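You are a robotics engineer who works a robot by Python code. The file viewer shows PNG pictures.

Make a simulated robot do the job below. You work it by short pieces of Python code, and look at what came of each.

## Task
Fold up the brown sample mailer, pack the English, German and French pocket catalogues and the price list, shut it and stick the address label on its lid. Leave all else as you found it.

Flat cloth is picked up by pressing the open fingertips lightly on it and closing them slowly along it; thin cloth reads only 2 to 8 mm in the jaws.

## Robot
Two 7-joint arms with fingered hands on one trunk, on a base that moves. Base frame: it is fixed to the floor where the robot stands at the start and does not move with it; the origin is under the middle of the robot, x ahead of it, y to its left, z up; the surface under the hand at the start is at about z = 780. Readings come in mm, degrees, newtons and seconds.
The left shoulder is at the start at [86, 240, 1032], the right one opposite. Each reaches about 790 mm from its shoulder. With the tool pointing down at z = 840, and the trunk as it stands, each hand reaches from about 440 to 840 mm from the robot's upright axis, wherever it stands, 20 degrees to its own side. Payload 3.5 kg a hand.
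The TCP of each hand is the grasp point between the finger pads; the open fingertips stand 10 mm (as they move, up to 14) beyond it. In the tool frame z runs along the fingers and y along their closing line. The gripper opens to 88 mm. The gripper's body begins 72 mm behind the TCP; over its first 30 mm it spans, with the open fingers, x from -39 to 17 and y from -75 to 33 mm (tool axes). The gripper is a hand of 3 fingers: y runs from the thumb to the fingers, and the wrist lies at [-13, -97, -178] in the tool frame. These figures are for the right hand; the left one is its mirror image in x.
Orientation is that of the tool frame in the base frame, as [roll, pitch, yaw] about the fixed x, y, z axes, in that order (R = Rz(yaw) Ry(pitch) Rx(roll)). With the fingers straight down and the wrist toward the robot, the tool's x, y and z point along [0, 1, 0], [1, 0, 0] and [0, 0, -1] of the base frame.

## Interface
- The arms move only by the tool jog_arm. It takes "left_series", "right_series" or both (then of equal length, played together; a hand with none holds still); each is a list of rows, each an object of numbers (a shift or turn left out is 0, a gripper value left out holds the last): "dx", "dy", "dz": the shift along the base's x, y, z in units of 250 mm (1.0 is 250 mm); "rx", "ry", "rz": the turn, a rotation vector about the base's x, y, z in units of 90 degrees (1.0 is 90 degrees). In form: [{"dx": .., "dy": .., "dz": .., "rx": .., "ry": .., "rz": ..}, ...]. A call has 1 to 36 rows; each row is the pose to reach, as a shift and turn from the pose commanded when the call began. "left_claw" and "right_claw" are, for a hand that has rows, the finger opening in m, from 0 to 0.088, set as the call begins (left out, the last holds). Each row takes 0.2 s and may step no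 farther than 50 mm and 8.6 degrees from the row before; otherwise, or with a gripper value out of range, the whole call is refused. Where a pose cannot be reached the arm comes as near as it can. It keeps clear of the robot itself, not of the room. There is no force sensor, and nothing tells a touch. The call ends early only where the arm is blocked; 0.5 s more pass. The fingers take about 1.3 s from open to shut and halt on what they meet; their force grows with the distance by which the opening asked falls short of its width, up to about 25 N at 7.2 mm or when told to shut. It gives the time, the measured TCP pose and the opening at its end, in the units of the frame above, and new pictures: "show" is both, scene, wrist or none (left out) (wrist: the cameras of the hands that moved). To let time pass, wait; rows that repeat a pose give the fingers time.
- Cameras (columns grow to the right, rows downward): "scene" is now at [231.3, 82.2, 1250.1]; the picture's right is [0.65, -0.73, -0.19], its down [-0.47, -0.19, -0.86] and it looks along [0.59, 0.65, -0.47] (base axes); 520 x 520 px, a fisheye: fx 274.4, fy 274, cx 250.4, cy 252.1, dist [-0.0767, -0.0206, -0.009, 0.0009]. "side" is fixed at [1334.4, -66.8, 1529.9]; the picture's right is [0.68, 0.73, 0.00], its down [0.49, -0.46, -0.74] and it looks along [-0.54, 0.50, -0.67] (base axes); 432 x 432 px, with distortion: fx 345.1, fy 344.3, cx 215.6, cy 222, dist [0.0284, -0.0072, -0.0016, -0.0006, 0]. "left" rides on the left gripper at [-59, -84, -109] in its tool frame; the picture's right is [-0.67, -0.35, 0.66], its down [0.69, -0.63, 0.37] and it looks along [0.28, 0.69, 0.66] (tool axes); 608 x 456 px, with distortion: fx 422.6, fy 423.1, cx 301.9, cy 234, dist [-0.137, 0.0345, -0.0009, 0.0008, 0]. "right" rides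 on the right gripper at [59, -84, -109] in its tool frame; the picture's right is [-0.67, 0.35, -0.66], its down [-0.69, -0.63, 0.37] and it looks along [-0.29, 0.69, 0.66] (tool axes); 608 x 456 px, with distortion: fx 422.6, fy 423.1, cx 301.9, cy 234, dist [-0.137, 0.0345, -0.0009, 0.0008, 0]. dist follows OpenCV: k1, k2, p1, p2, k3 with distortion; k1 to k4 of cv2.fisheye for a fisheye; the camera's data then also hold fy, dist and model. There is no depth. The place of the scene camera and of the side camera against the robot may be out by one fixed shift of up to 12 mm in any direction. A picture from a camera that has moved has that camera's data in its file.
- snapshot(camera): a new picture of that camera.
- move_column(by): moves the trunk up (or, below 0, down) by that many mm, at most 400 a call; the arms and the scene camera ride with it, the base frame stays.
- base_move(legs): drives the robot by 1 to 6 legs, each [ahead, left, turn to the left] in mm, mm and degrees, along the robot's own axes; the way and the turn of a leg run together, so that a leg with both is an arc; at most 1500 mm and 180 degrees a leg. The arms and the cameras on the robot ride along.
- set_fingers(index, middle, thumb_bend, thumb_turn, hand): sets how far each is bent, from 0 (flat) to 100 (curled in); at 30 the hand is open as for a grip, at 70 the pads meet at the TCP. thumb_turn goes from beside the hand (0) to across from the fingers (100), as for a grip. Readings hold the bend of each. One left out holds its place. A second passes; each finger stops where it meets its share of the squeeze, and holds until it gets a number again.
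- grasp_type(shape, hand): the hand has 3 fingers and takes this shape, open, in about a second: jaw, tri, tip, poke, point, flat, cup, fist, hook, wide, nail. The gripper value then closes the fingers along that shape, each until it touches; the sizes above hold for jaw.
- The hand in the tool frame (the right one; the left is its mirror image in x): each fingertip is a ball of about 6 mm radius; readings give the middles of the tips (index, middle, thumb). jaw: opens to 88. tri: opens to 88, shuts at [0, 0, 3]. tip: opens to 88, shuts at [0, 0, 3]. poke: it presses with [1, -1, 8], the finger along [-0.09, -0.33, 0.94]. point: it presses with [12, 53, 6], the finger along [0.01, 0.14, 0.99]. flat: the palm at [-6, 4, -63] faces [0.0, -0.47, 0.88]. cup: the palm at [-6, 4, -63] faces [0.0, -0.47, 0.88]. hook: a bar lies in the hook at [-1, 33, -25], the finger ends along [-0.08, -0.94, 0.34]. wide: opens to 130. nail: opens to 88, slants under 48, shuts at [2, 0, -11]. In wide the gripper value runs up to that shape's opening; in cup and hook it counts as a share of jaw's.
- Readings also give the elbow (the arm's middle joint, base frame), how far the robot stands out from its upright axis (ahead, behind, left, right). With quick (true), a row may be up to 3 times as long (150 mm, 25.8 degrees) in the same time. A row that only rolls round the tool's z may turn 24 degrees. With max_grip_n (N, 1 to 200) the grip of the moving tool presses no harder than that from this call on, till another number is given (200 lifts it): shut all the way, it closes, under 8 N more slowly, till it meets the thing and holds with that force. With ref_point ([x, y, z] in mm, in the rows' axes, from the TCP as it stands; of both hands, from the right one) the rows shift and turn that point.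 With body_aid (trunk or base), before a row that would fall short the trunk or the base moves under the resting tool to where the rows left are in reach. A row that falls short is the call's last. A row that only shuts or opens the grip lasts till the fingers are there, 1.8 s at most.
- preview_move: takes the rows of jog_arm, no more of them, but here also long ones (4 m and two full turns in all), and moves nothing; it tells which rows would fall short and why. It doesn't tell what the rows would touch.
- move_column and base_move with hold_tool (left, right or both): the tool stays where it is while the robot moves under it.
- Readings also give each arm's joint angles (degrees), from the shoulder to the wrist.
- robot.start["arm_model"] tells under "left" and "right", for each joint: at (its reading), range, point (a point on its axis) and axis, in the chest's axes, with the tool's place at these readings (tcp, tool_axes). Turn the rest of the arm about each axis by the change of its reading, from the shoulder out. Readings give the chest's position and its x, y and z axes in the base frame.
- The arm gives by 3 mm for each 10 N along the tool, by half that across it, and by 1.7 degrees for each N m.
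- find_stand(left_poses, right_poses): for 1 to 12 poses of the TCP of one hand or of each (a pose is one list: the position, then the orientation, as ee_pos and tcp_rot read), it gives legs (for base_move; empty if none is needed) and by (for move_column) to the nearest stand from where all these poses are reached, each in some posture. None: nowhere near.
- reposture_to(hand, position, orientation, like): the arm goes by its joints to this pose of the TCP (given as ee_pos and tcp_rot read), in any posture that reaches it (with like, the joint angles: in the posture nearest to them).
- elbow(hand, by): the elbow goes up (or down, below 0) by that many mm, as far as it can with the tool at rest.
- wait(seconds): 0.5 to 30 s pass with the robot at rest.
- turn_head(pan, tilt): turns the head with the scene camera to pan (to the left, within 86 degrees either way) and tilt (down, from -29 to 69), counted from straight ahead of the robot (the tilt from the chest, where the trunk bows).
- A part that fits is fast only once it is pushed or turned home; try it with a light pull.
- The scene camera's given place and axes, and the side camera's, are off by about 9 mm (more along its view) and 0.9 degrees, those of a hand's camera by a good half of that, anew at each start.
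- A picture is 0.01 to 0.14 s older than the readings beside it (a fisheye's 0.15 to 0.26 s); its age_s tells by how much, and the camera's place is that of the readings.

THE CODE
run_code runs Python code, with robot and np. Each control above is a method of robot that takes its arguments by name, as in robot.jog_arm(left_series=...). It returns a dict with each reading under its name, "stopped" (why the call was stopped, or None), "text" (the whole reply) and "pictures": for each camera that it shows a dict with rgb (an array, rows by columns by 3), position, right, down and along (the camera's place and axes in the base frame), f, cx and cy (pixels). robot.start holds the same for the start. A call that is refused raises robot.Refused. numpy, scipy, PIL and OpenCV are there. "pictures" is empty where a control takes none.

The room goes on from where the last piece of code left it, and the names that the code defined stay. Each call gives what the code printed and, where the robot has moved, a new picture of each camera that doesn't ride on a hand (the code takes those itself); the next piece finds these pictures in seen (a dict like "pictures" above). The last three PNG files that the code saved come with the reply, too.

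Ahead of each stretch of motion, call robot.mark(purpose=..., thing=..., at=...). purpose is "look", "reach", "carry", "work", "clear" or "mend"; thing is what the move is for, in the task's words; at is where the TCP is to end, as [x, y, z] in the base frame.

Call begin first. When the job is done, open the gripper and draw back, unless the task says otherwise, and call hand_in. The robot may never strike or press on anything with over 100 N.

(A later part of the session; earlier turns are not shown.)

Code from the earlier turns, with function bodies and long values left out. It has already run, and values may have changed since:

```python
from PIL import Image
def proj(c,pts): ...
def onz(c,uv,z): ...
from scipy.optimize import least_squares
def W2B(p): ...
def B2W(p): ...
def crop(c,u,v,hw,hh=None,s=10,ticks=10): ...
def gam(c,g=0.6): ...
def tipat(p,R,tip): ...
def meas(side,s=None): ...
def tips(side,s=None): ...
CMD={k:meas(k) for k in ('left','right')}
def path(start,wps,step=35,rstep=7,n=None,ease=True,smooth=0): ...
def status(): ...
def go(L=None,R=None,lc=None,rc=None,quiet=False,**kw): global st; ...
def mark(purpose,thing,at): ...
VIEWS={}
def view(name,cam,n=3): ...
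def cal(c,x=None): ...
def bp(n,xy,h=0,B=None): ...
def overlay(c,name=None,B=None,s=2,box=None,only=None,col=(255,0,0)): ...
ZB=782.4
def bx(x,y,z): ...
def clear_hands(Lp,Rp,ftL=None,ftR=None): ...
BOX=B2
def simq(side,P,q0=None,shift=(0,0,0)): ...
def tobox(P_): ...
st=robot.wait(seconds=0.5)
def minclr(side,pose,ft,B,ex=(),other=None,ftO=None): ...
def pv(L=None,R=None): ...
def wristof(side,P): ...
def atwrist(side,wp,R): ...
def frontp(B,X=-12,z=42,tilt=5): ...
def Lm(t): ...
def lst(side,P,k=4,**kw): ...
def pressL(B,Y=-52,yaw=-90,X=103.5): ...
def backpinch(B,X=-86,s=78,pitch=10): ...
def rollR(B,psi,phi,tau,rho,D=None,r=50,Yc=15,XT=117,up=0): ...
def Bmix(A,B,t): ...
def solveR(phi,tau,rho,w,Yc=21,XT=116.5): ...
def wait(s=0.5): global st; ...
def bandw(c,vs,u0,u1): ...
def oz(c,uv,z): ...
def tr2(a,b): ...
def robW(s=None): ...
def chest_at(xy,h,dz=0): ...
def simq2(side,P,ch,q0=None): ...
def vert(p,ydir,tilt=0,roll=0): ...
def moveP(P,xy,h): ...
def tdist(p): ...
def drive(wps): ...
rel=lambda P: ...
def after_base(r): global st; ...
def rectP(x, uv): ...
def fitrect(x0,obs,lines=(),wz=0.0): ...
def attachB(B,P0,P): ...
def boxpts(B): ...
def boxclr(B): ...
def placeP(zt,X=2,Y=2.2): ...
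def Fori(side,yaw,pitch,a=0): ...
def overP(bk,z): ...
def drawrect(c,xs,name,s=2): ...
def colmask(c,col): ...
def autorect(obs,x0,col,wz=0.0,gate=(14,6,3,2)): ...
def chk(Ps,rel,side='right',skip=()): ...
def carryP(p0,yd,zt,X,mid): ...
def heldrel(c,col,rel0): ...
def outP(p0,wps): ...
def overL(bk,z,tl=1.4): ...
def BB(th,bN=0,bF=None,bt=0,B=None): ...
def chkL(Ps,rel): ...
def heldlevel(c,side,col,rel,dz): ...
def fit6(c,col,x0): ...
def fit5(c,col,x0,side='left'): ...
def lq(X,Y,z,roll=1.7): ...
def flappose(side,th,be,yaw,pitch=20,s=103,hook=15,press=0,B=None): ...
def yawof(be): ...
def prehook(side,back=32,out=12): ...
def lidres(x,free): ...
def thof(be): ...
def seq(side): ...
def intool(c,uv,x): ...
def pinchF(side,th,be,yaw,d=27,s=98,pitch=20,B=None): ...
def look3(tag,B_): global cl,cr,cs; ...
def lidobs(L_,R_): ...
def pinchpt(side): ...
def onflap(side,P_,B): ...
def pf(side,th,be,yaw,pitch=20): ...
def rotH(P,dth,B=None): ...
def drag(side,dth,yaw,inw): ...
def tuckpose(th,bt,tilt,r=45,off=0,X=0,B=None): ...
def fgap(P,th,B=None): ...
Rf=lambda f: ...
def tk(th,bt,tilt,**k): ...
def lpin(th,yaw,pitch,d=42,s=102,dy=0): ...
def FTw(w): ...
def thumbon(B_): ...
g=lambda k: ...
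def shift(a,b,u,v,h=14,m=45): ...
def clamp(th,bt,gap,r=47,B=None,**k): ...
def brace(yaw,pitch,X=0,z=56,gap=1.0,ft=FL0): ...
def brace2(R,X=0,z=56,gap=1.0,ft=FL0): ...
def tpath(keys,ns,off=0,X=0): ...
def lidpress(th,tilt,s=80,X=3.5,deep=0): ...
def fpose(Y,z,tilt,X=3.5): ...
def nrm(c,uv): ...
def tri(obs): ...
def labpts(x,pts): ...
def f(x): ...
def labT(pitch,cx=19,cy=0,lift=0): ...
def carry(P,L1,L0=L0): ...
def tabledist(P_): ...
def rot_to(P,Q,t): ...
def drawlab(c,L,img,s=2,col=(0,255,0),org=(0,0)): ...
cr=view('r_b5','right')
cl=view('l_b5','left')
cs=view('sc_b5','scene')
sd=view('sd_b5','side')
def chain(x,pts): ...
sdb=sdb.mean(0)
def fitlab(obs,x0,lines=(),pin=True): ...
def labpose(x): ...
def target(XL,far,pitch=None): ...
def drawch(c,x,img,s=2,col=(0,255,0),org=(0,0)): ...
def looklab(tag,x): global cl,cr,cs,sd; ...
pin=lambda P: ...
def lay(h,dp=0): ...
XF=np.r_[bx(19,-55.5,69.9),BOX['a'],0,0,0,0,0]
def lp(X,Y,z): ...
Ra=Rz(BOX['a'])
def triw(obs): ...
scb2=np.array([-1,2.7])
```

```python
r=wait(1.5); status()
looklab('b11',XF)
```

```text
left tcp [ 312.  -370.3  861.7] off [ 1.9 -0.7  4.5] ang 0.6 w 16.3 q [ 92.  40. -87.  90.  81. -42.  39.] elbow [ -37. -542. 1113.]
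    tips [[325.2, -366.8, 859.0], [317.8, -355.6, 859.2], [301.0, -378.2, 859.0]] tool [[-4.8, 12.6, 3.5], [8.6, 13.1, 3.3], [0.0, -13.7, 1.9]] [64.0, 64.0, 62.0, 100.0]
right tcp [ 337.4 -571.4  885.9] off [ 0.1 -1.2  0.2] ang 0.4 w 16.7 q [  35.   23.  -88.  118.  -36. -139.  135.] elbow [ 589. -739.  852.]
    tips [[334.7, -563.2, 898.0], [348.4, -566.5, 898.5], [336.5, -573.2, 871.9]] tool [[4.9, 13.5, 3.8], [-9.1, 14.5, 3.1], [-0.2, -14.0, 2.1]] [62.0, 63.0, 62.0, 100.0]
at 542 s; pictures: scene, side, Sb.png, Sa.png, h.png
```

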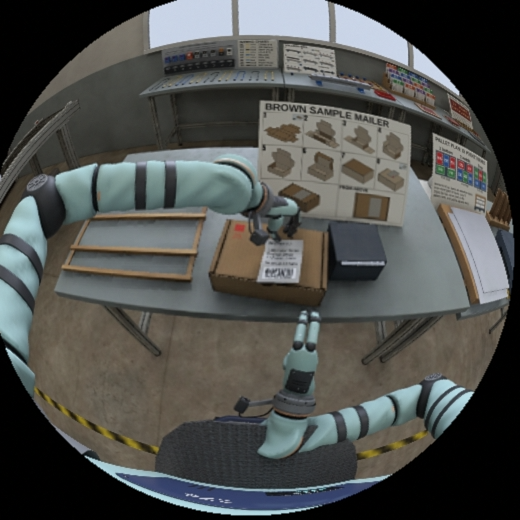

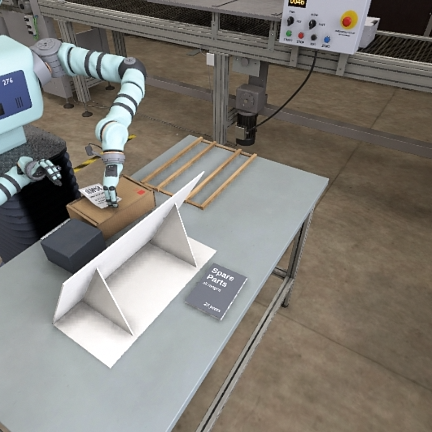

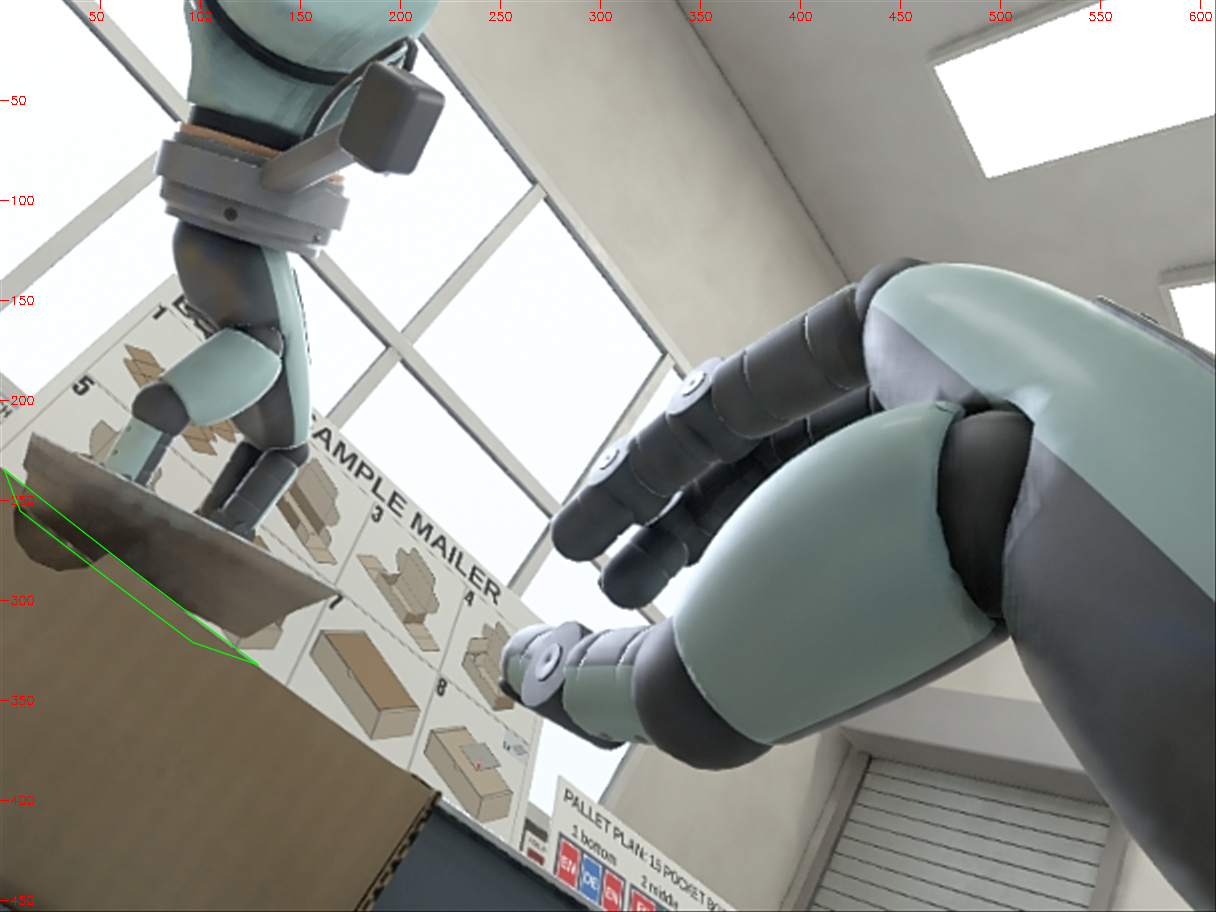

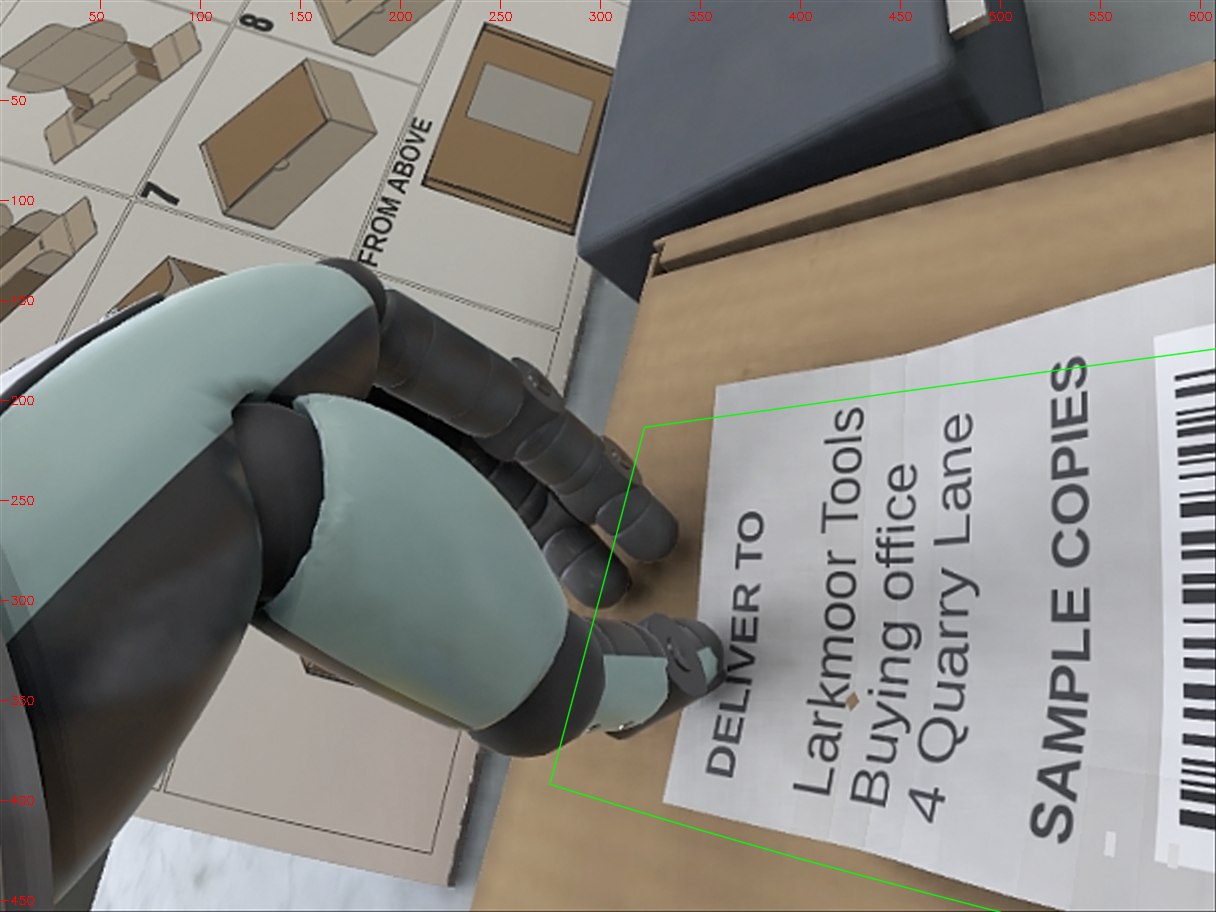

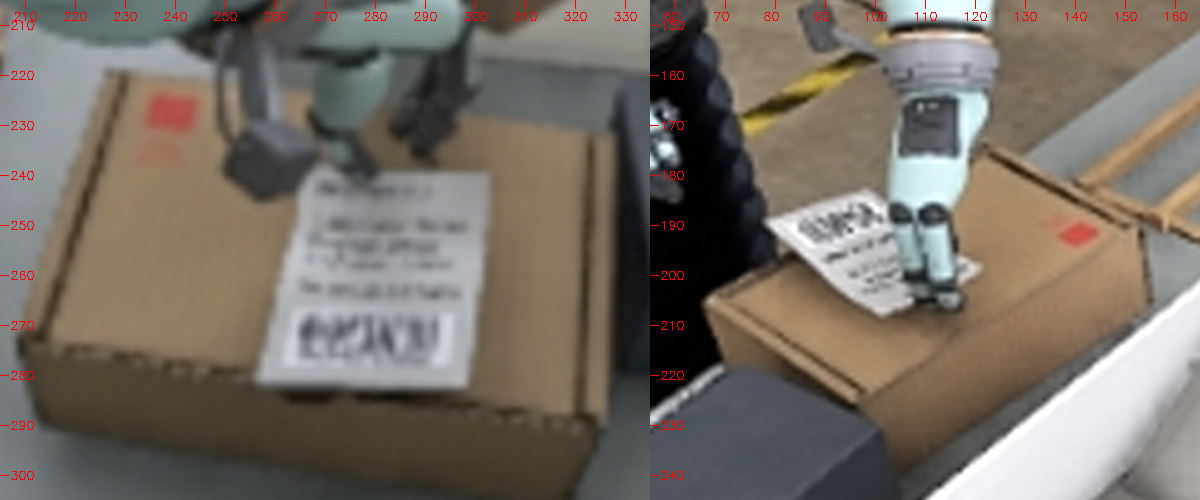

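```python
print('near left',triw([(cr,(16,216),0.3),(sd,np.array((97.5,183))-sdb,1),(cs,np.array((256,282))-scb2,0.7)]))
print('near right',triw([(cr,(169,297),0.3),(sd,np.array((78,188.8))-sdb,1),(cs,np.array((298.5,282.7))-scb2,0.7)]))
RL=CMD['right'][1]; offR=np.array([-1.0,-1.0,0.2]); FT28=FTw(28); FT28[2]=[-0.3,-20.3,2.1]
def thp(X,Y,z,R=None):
    P=tipat(bx(X,Y,z),RL if R is None else R,FT28[2]); return (P[0]-offR,P[1])
Rp=path(CMD['right'],[thp(32,-108,68),thp(26,-90,67)],step=22,smooth=0.6)+[thp(26,-82.5,68),thp(26,-80,74.5),thp(26,-76,79.5),thp(26,-70.5,81.5)]
o=simq('right',Rp)
for P,q in zip(Rp,o):
    Pm=(P[0]+offR,P[1]); print(tobox(Pm[0]+FT28@Pm[1].T).round()[[0,2]].tolist(),minclr('right',Pm,FT28,BOX),clear_hands([meas('left')],[Pm],None,FT28),q[0].round())
print(pv(R=Rp))
```

```text
near left (array([-17. , -81.9,  77. ]), array([-0.2,  0.2, -0.2, -0.7,  0.2, -0.3]))
near right (array([ 56.7, -80. ,  92.3]), array([-0. , -0. , -1. ,  0.5, -0.8, -0.4]))
[[63.0, -141.0, 120.0], [66.0, -153.0, 81.0]] (73.3, 'front:t_tip') [90.] [  36.   22.  -87.  116.  -35. -137.  135.]
[[50.0, -123.0, 115.0], [53.0, -136.0, 76.0]] (55.6, 'front:t_tip') [76.] [  38.   21.  -86.  112.  -33. -135.  136.]
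[[37.0, -106.0, 110.0], [40.0, -119.0, 71.0]] (38.1, 'front:t_tip') [65.] [  40.   19.  -84.  108.  -32. -133.  137.]
[[27.0, -88.0, 107.0], [30.0, -100.0, 68.0]] (19.5, 'front:t_tip') [55.] [  42.   18.  -83.  104.  -31. -131.  137.]
[[23.0, -78.0, 106.0], [26.0, -90.0, 67.0]] (9.2, 'front:t_tip') [50.] [  43.   17.  -82.  102.  -30. -130.  138.]
[[23.0, -70.0, 107.0], [26.0, -83.0, 68.0]] (1.7, 'front:t_tip') [47.] [  43.   18.  -82.  102.  -30. -129.  138.]
[[23.0, -68.0, 113.0], [26.0, -80.0, 74.0]] (2.0, 'front:t_tip') [40.] [  44.   18.  -81.  103.  -29. -129.  137.]
[[23.0, -64.0, 118.0], [26.0, -76.0, 80.0]] (5.0, 'front:t_tip') [35.] [  45.   18.  -81.  103.  -29. -129.  136.]
[[23.0, -58.0, 120.0], [26.0, -71.0, 82.0]] (6.9, 'front:t_tip') [32.] [  45.   19.  -80.  103.  -28. -128.  136.]
every row is in reach
at 542 s; pictures: scene, side
```

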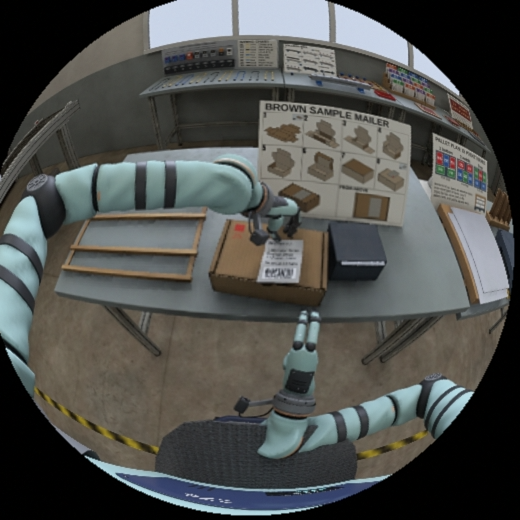

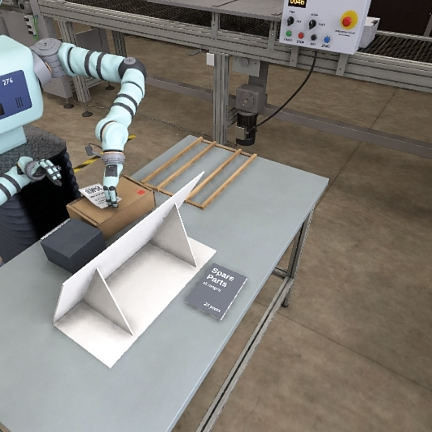

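```python
mark('mend','address label (take hold again)',Rp[-1][0])
r=go(R=Rp[:6],rc=28,max_grip_n=22); print(r['stopped'],r['t'],tobox(tips('right')).round(1))
looklab('b12',XF)
```

```text
>> right joints allow a turn about the tool's z of: [50.0, -180.0]
left tcp [ 312.2 -369.9  862. ] off [ 2.1 -0.4  4.8] ang 0.6 w 13.7 q [ 92.  40. -87.  90.  81. -42.  39.] elbow [ -37. -542. 1113.]
    tips [[325.4, -366.4, 859.3], [318.0, -355.2, 859.5], [301.4, -378.1, 858.4]] tool [[-4.8, 12.6, 3.5], [8.6, 13.1, 3.3], [-0.3, -13.7, 2.8]] [64.0, 64.0, 64.0, 100.0]
right tcp [ 303.7 -486.7  871.2] off [-0.4 -1.8  1. ] ang 0.4 w 27.2 q [  43.   18.  -81.  102.  -31. -129.  137.] elbow [ 560. -701.  864.]
    tips [[302.1, -476.4, 889.6], [315.4, -480.8, 889.1], [302.0, -489.2, 850.0]] tool [[4.6, 20.2, 4.3], [-9.3, 20.0, 2.7], [0.0, -21.1, 3.3]] [57.0, 57.0, 57.0, 100.0]
None 543.1 [[ 24.5 -69.4 107.2]
 [ 38.3 -71.8 106.7]
 [ 26.5 -82.1  67.6]]
at 543 s; pictures: scene, side, Sb.png, Sa.png, h.png
```

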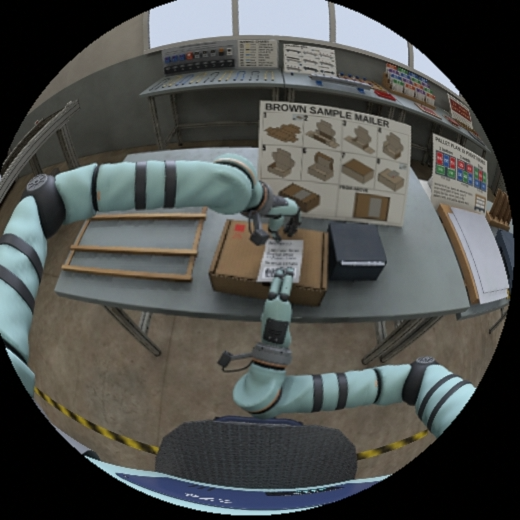

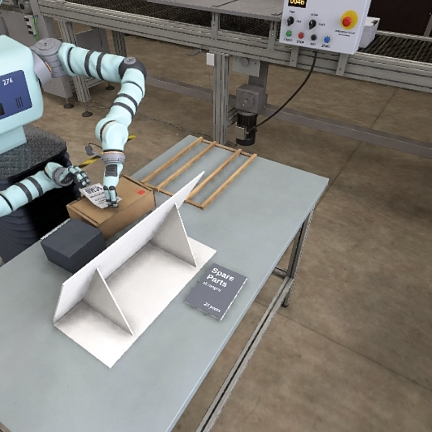

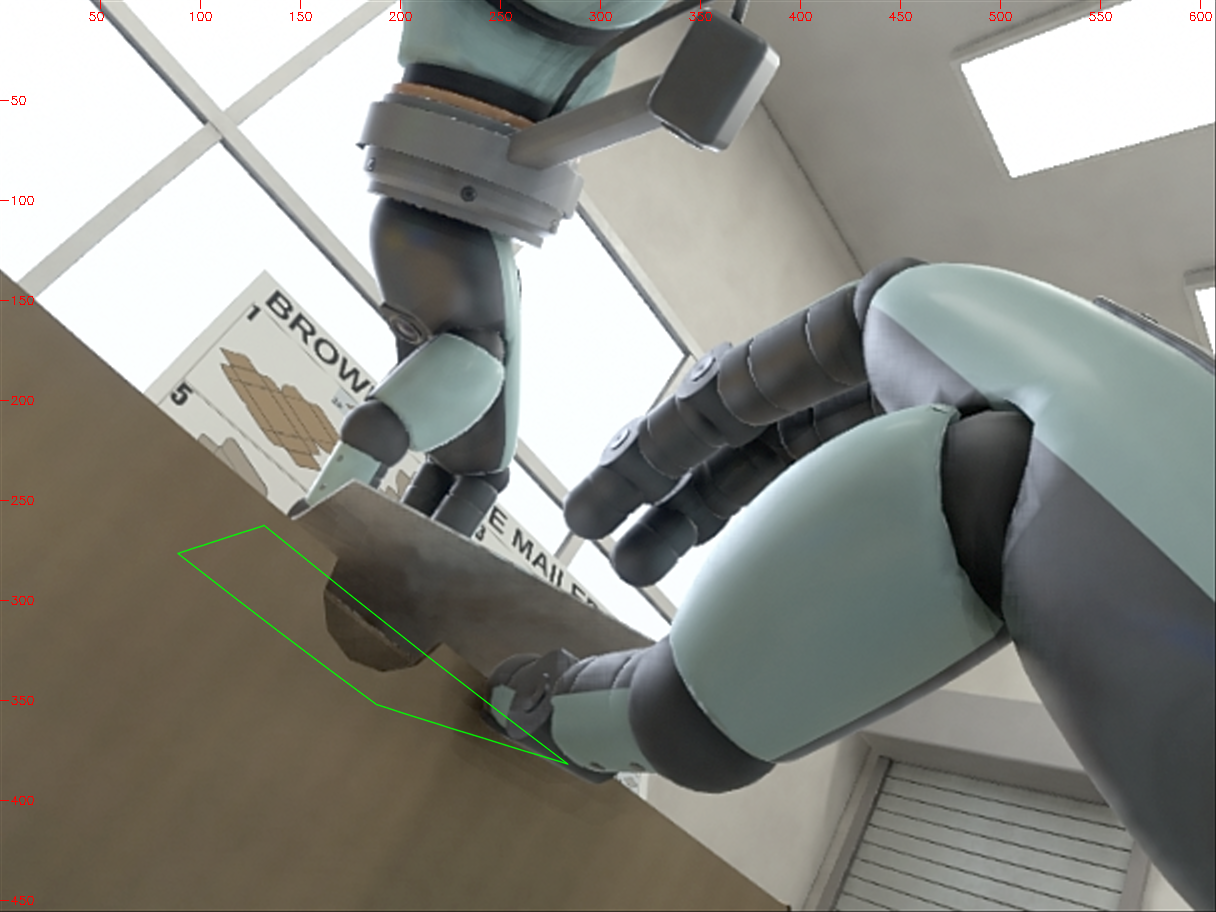

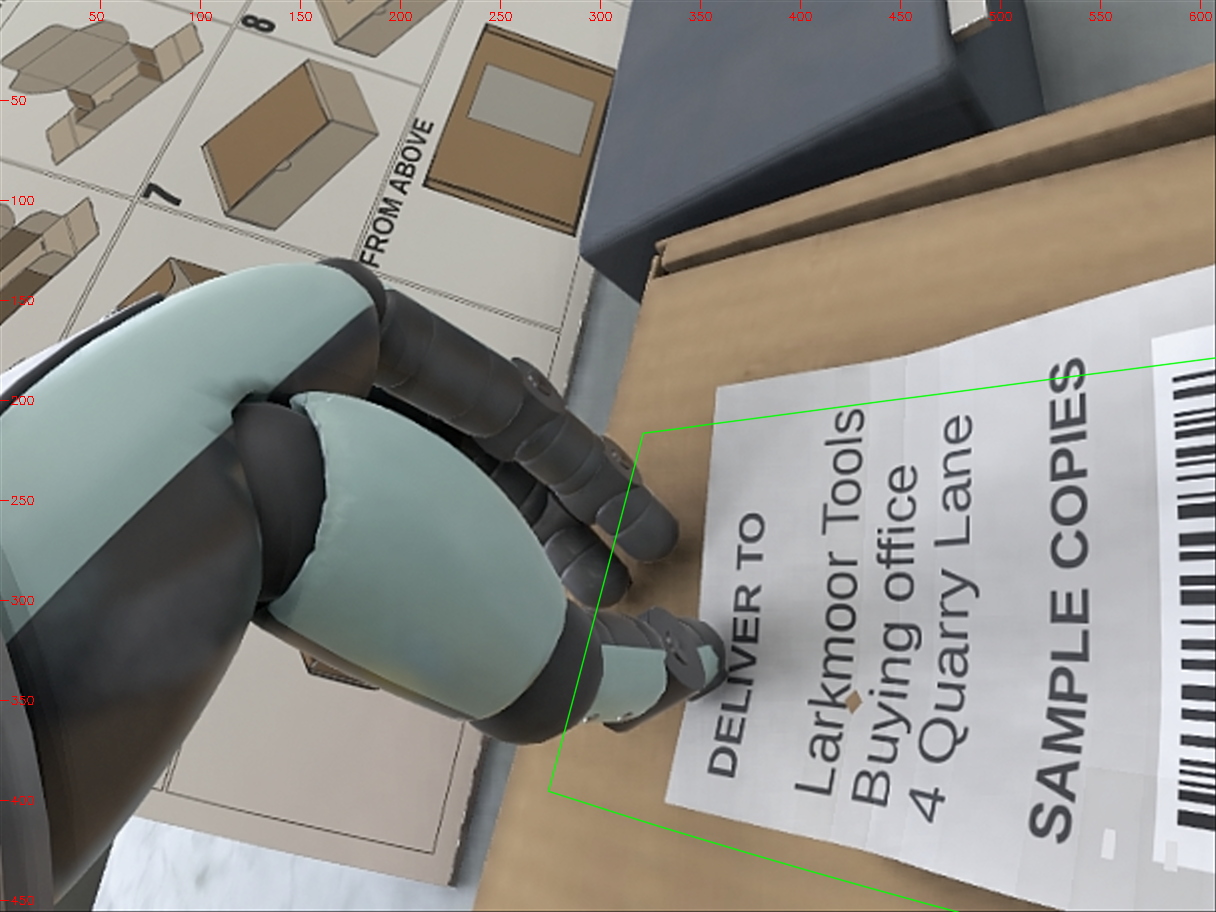

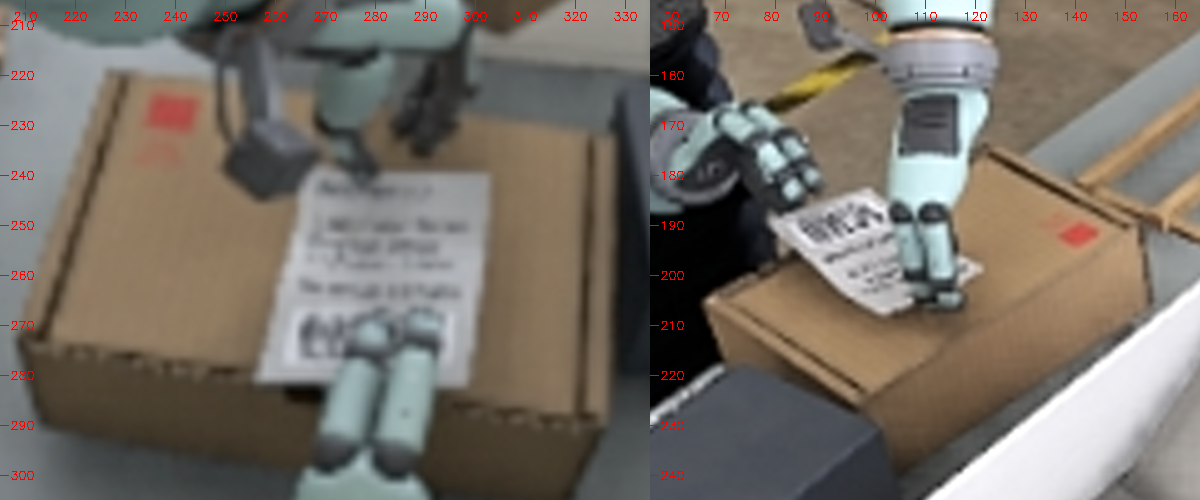

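```python
Rq=[thp(26,-80.5,74.5),thp(26,-76.5,79),thp(26,-71.5,80)]
r=go(R=Rq); print(r['stopped'],r['t'],tobox(tips('right')).round(1))
cr=view('r_b13','right'); Image.fromarray(crop(gam(cr,0.7),270,290,150,120,3,20)).save('Sb.png')
cs=view('sc_b13','scene'); sd=view('sd_b13','side'); Image.fromarray(np.hstack([crop(gam(cs,0.8),280,262,30,30,10,10),crop(sd,96,192,30,30,10,10)])).save('h.png')
```

```text
>> right joints allow a turn about the tool's z of: [50.0, -180.0]
left tcp [ 312.5 -369.5  860.5] off [2.4 0.1 3.3] ang 0.5 w 16.6 q [ 92.  40. -87.  90.  81. -42.  39.] elbow [ -37. -542. 1113.]
    tips [[325.7, -366.0, 857.8], [318.3, -354.8, 858.0], [300.7, -378.9, 857.9]] tool [[-4.8, 12.6, 3.5], [8.6, 13.1, 3.3], [-0.7, -15.2, 1.7]] [64.0, 64.0, 62.0, 100.0]
right tcp [ 304.4 -474.8  882.2] off [-1.4 -0.8 -0. ] ang 0.4 w 27.0 q [  45.   18.  -81.  104.  -29. -129.  136.] elbow [ 556. -689.  872.]
    tips [[302.8, -464.5, 900.6], [316.1, -468.9, 900.1], [302.3, -477.9, 863.7]] tool [[4.6, 20.2, 4.3], [-9.3, 20.0, 2.7], [0.4, -18.8, 1.9]] [57.0, 57.0, 57.0, 100.0]
None 544.3 [[ 23.4 -57.6 118.2]
 [ 37.2 -59.9 117.7]
 [ 25.  -70.9  81.3]]
at 544 s; pictures: scene, side, Sb.png, h.png
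```

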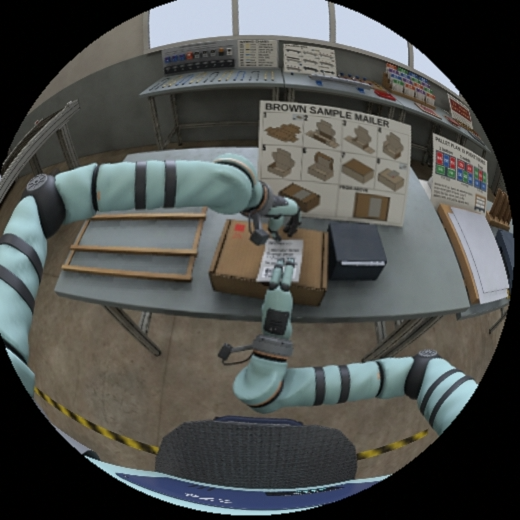

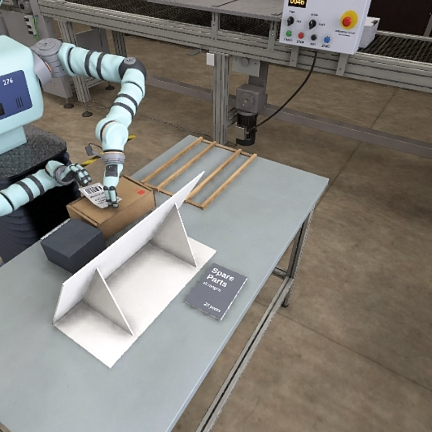

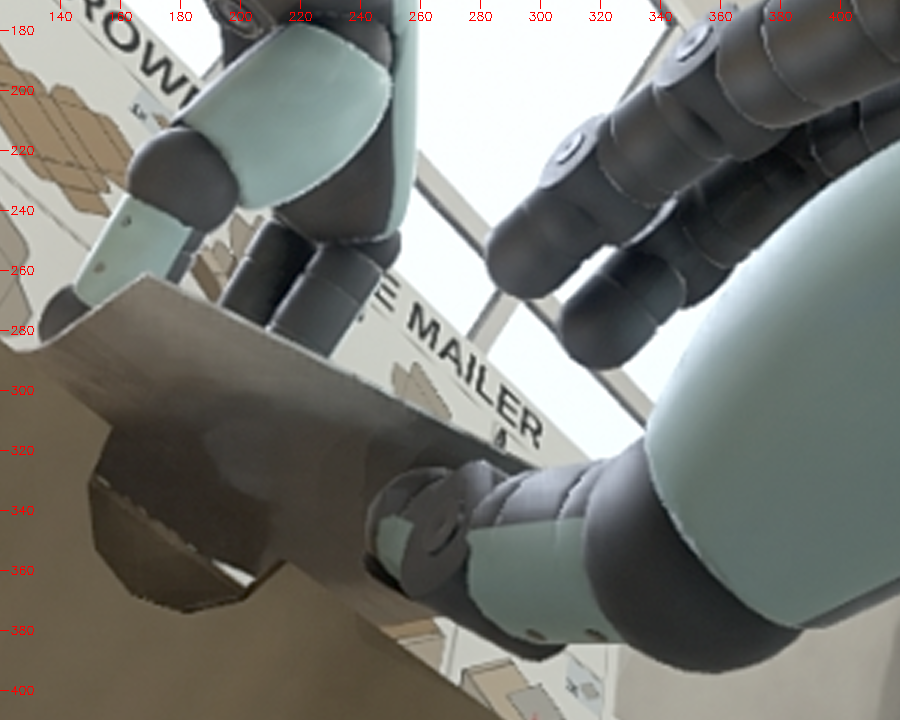

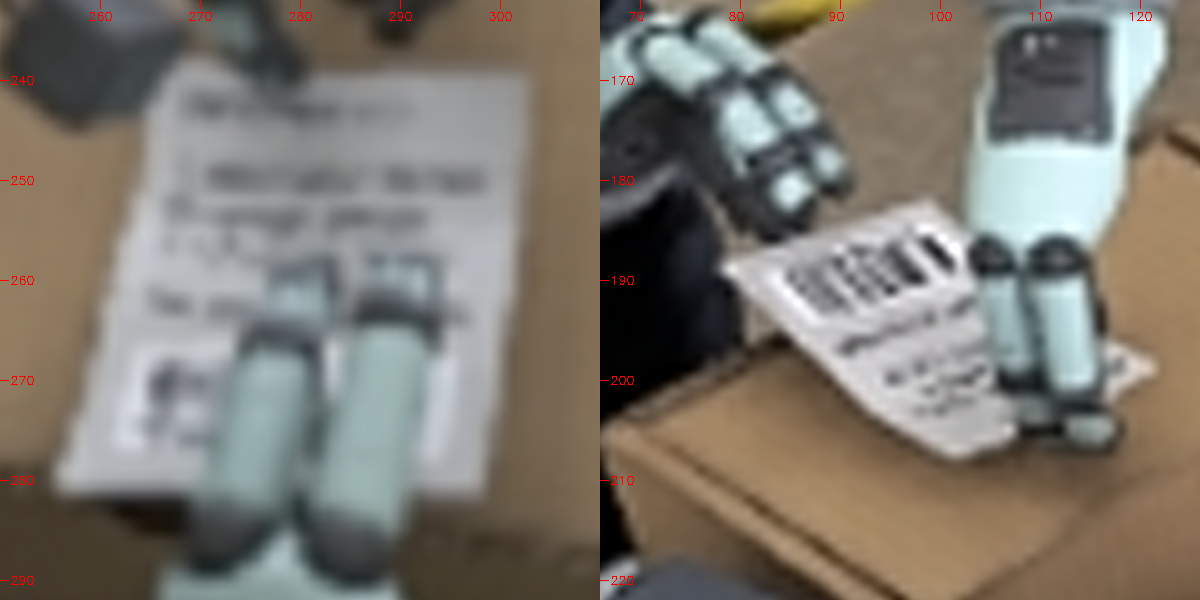

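```python
C0=CMD['right']
Rq=[(C0[0]+Ra@[0,0.1*k,-0.65*k],C0[1]) for k in range(1,9)]
r=go(R=Rq,rc=0,max_grip_n=10); print(r['stopped'],r['t'],tobox(tips('right')).round(1))
if st['right_gripper_width']>1: r=wait(0.6); status()
looklab('b14',XF)
```

```text
>> right joints allow a turn about the tool's z of: [50.0, -180.0]
left tcp [ 312.2 -369.8  860.7] off [ 2.1 -0.3  3.5] ang 0.7 w 15.6 q [ 92.  40. -87.  90.  81. -42.  39.] elbow [ -37. -542. 1113.]
    tips [[325.4, -366.3, 858.0], [318.0, -355.1, 858.2], [302.1, -377.5, 858.4]] tool [[-4.8, 12.6, 3.5], [8.6, 13.1, 3.3], [-0.4, -12.8, 1.5]] [64.0, 64.0, 63.0, 100.0]
right tcp [ 305.1 -474.8  878.5] off [-0.7 -1.5  1.5] ang 0.5 w 0.0 q [  45.   18.  -81.  103.  -29. -128.  137.] elbow [ 556. -692.  872.]
    tips [[301.7, -470.5, 879.5], [314.6, -473.7, 879.5], [304.6, -474.1, 873.3]] tool [[4.3, 1.7, 3.1], [-9.0, 2.2, 2.5], [0.4, -4.9, 2.0]] [71.0, 71.0, 71.0, 100.0]
None 546.9 [[ 23.2 -63.7  97.1]
 [ 36.5 -64.9  97.1]
 [ 26.6 -66.8  90.9]]
at 547 s; pictures: scene, side, Sb.png, Sa.png, h.png
```

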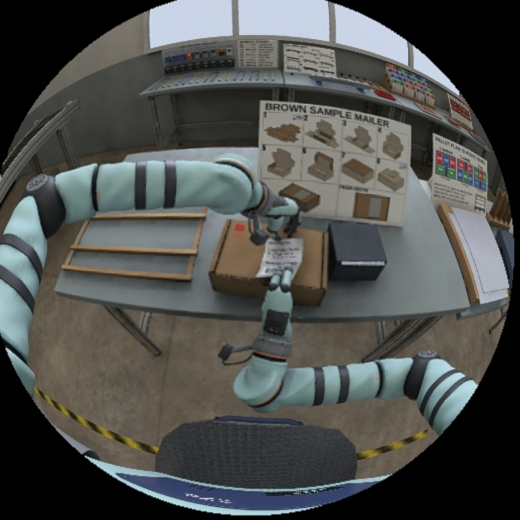

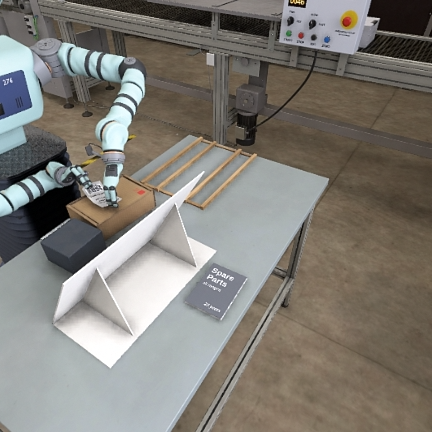

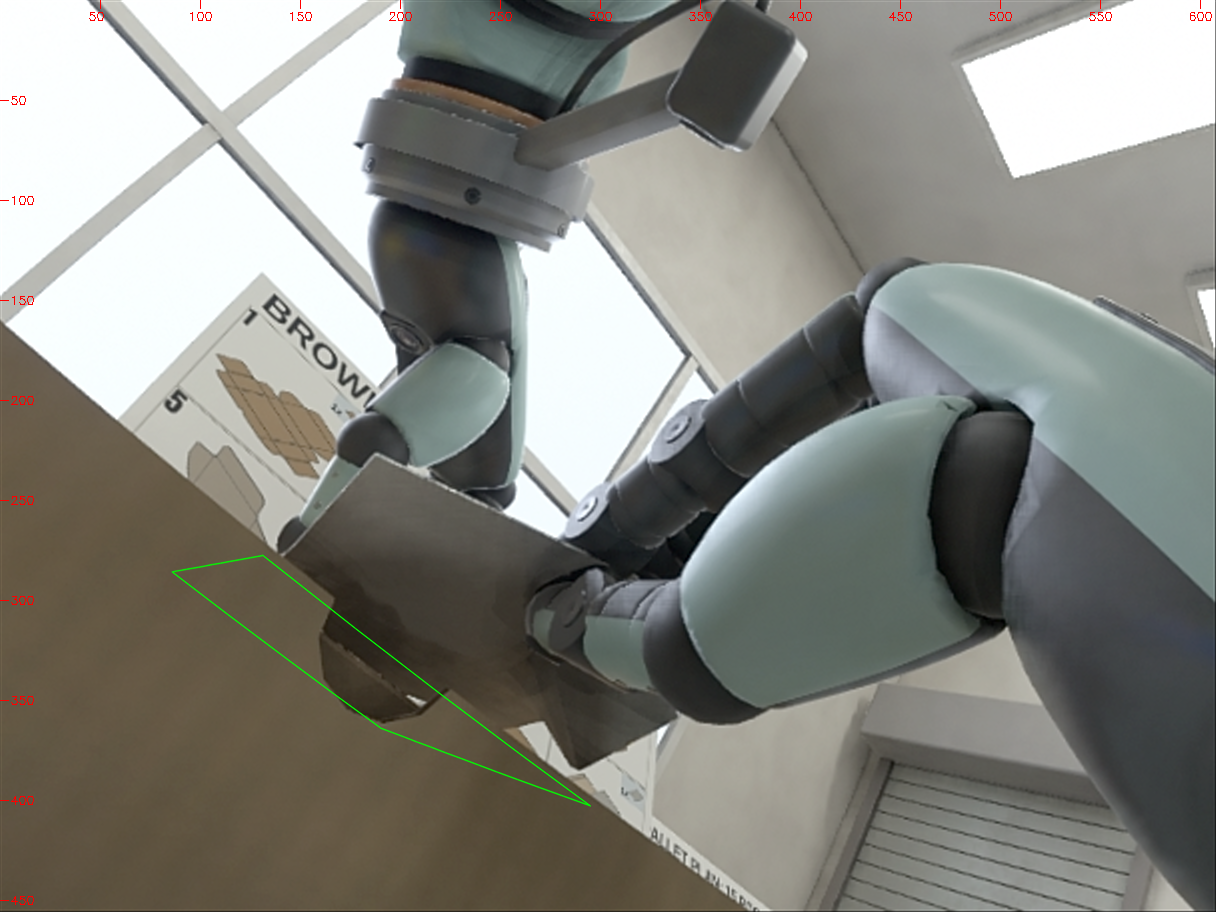

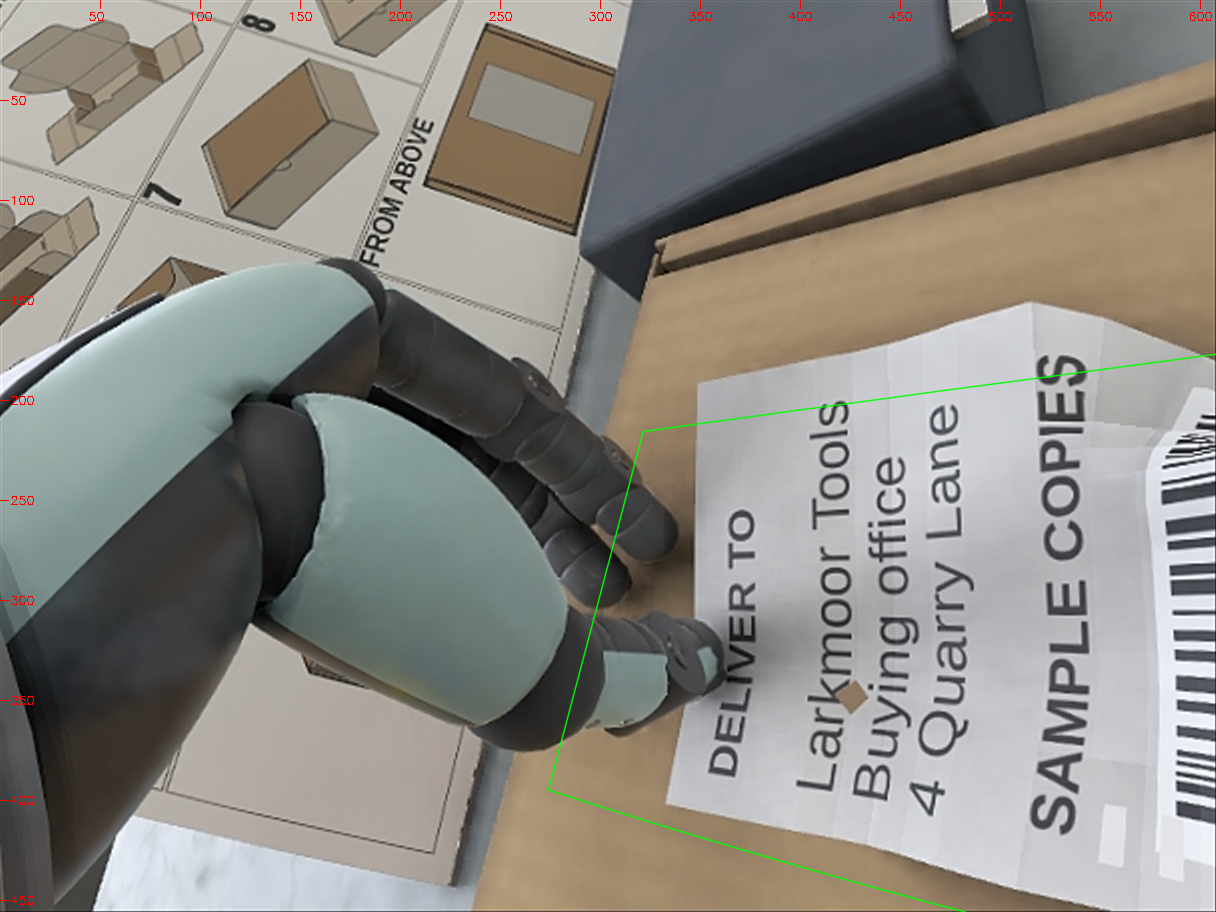

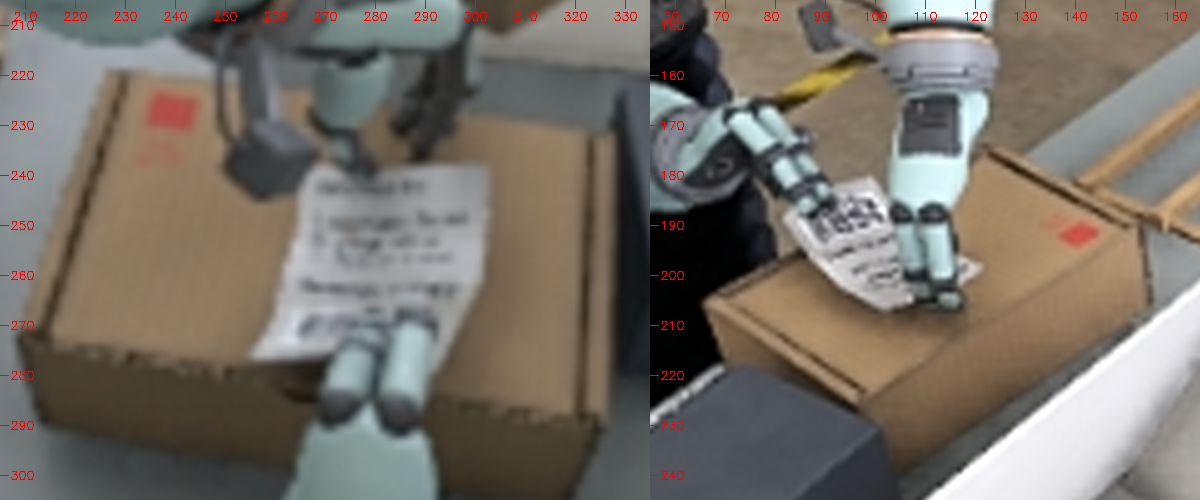

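```python
Image.fromarray(crop(gam(cr,0.5),245,305,115,90,5,20)).save('Sb.png')
Image.fromarray(np.hstack([crop(gam(cs,0.8),280,262,30,30,10,10),crop(sd,96,192,30,30,10,10)])).save('h.png')
Image.fromarray(crop(gam(cl,1.3),500,290,108,166,3,20)).save('Sa.png')
```

```text
at 547 s; pictures: Sb.png, h.png, Sa.png
```

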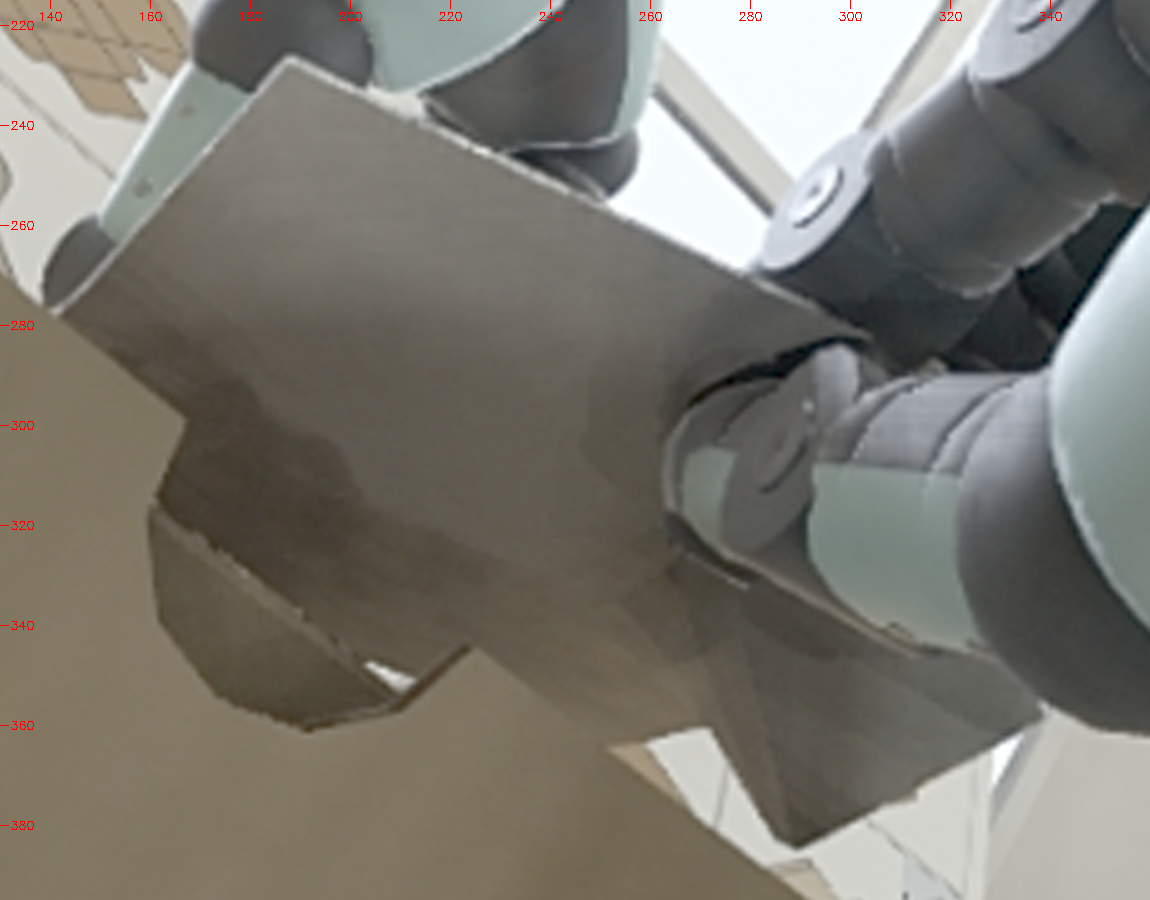

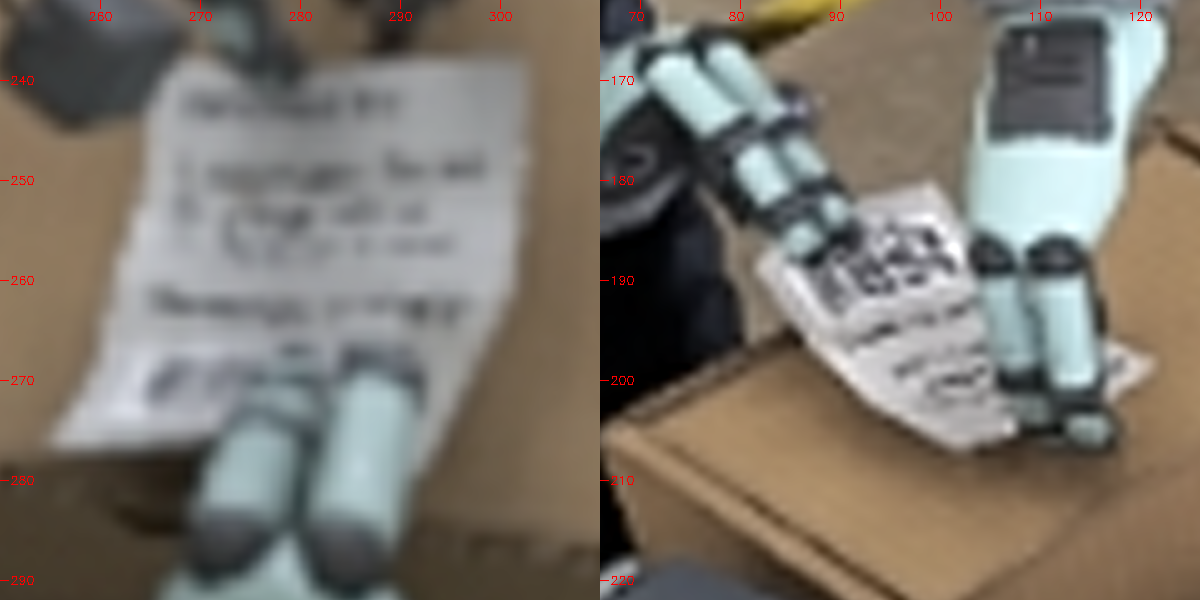

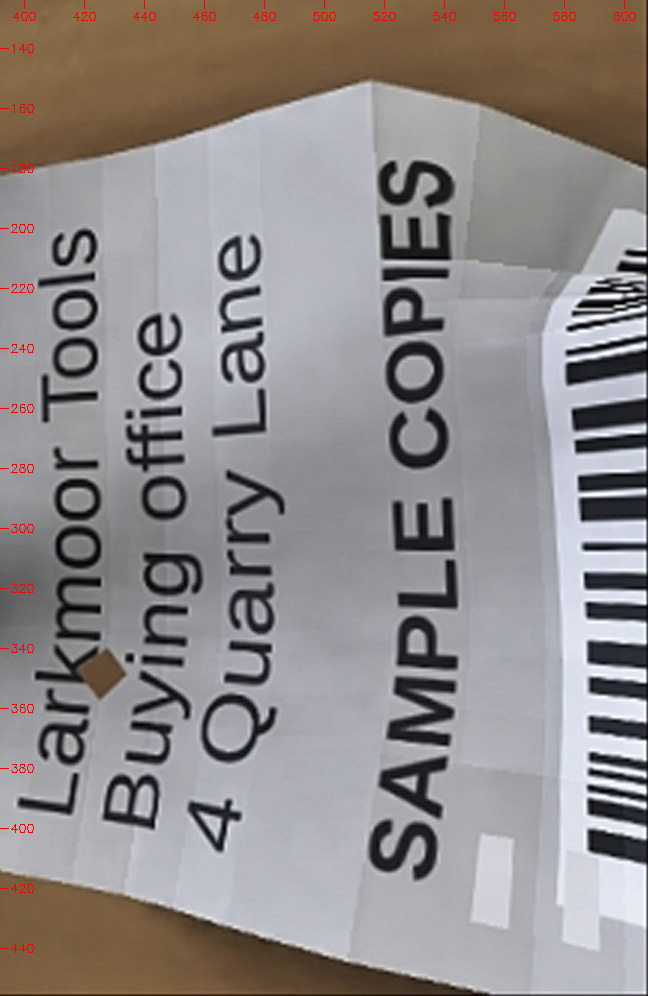

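```python
Lp=[lp(17,36,79),lp(17,36,90),lp(17,36,97)]
mark('mend','address label (free its far end)',Lp[-1][0])
r=go(L=Lp); print(r['stopped'],r['t'])
looklab('b15',XF)
```

```text
>> left joints allow a turn about the tool's z of: [90.0, -130.0]
left tcp [ 310.8 -370.9  880.5] off [ 0.7 -1.3 -1.2] ang 0.7 w 14.0 q [ 94.  42. -86.  92.  83. -44.  40.] elbow [ -41. -538. 1128.]
    tips [[324.1, -367.4, 877.8], [316.7, -356.2, 878.0], [298.5, -379.8, 876.3]] tool [[-4.8, 12.6, 3.5], [8.6, 13.1, 3.3], [-0.1, -15.5, 3.2]] [64.0, 64.0, 64.0, 100.0]
right tcp [ 306.2 -473.6  877.6] off [ 0.4 -0.3  0.6] ang 0.5 w 0.0 q [  44.   18.  -81.  103.  -30. -128.  137.] elbow [ 561. -692.  873.]
    tips [[302.8, -469.4, 878.6], [315.7, -472.6, 878.6], [305.7, -473.0, 872.4]] tool [[4.3, 1.7, 3.1], [-9.0, 2.2, 2.5], [0.4, -4.9, 2.0]] [71.0, 71.0, 71.0, 100.0]
None 547.9
at 548 s; pictures: scene, side, Sb.png, Sa.png, h.png
```

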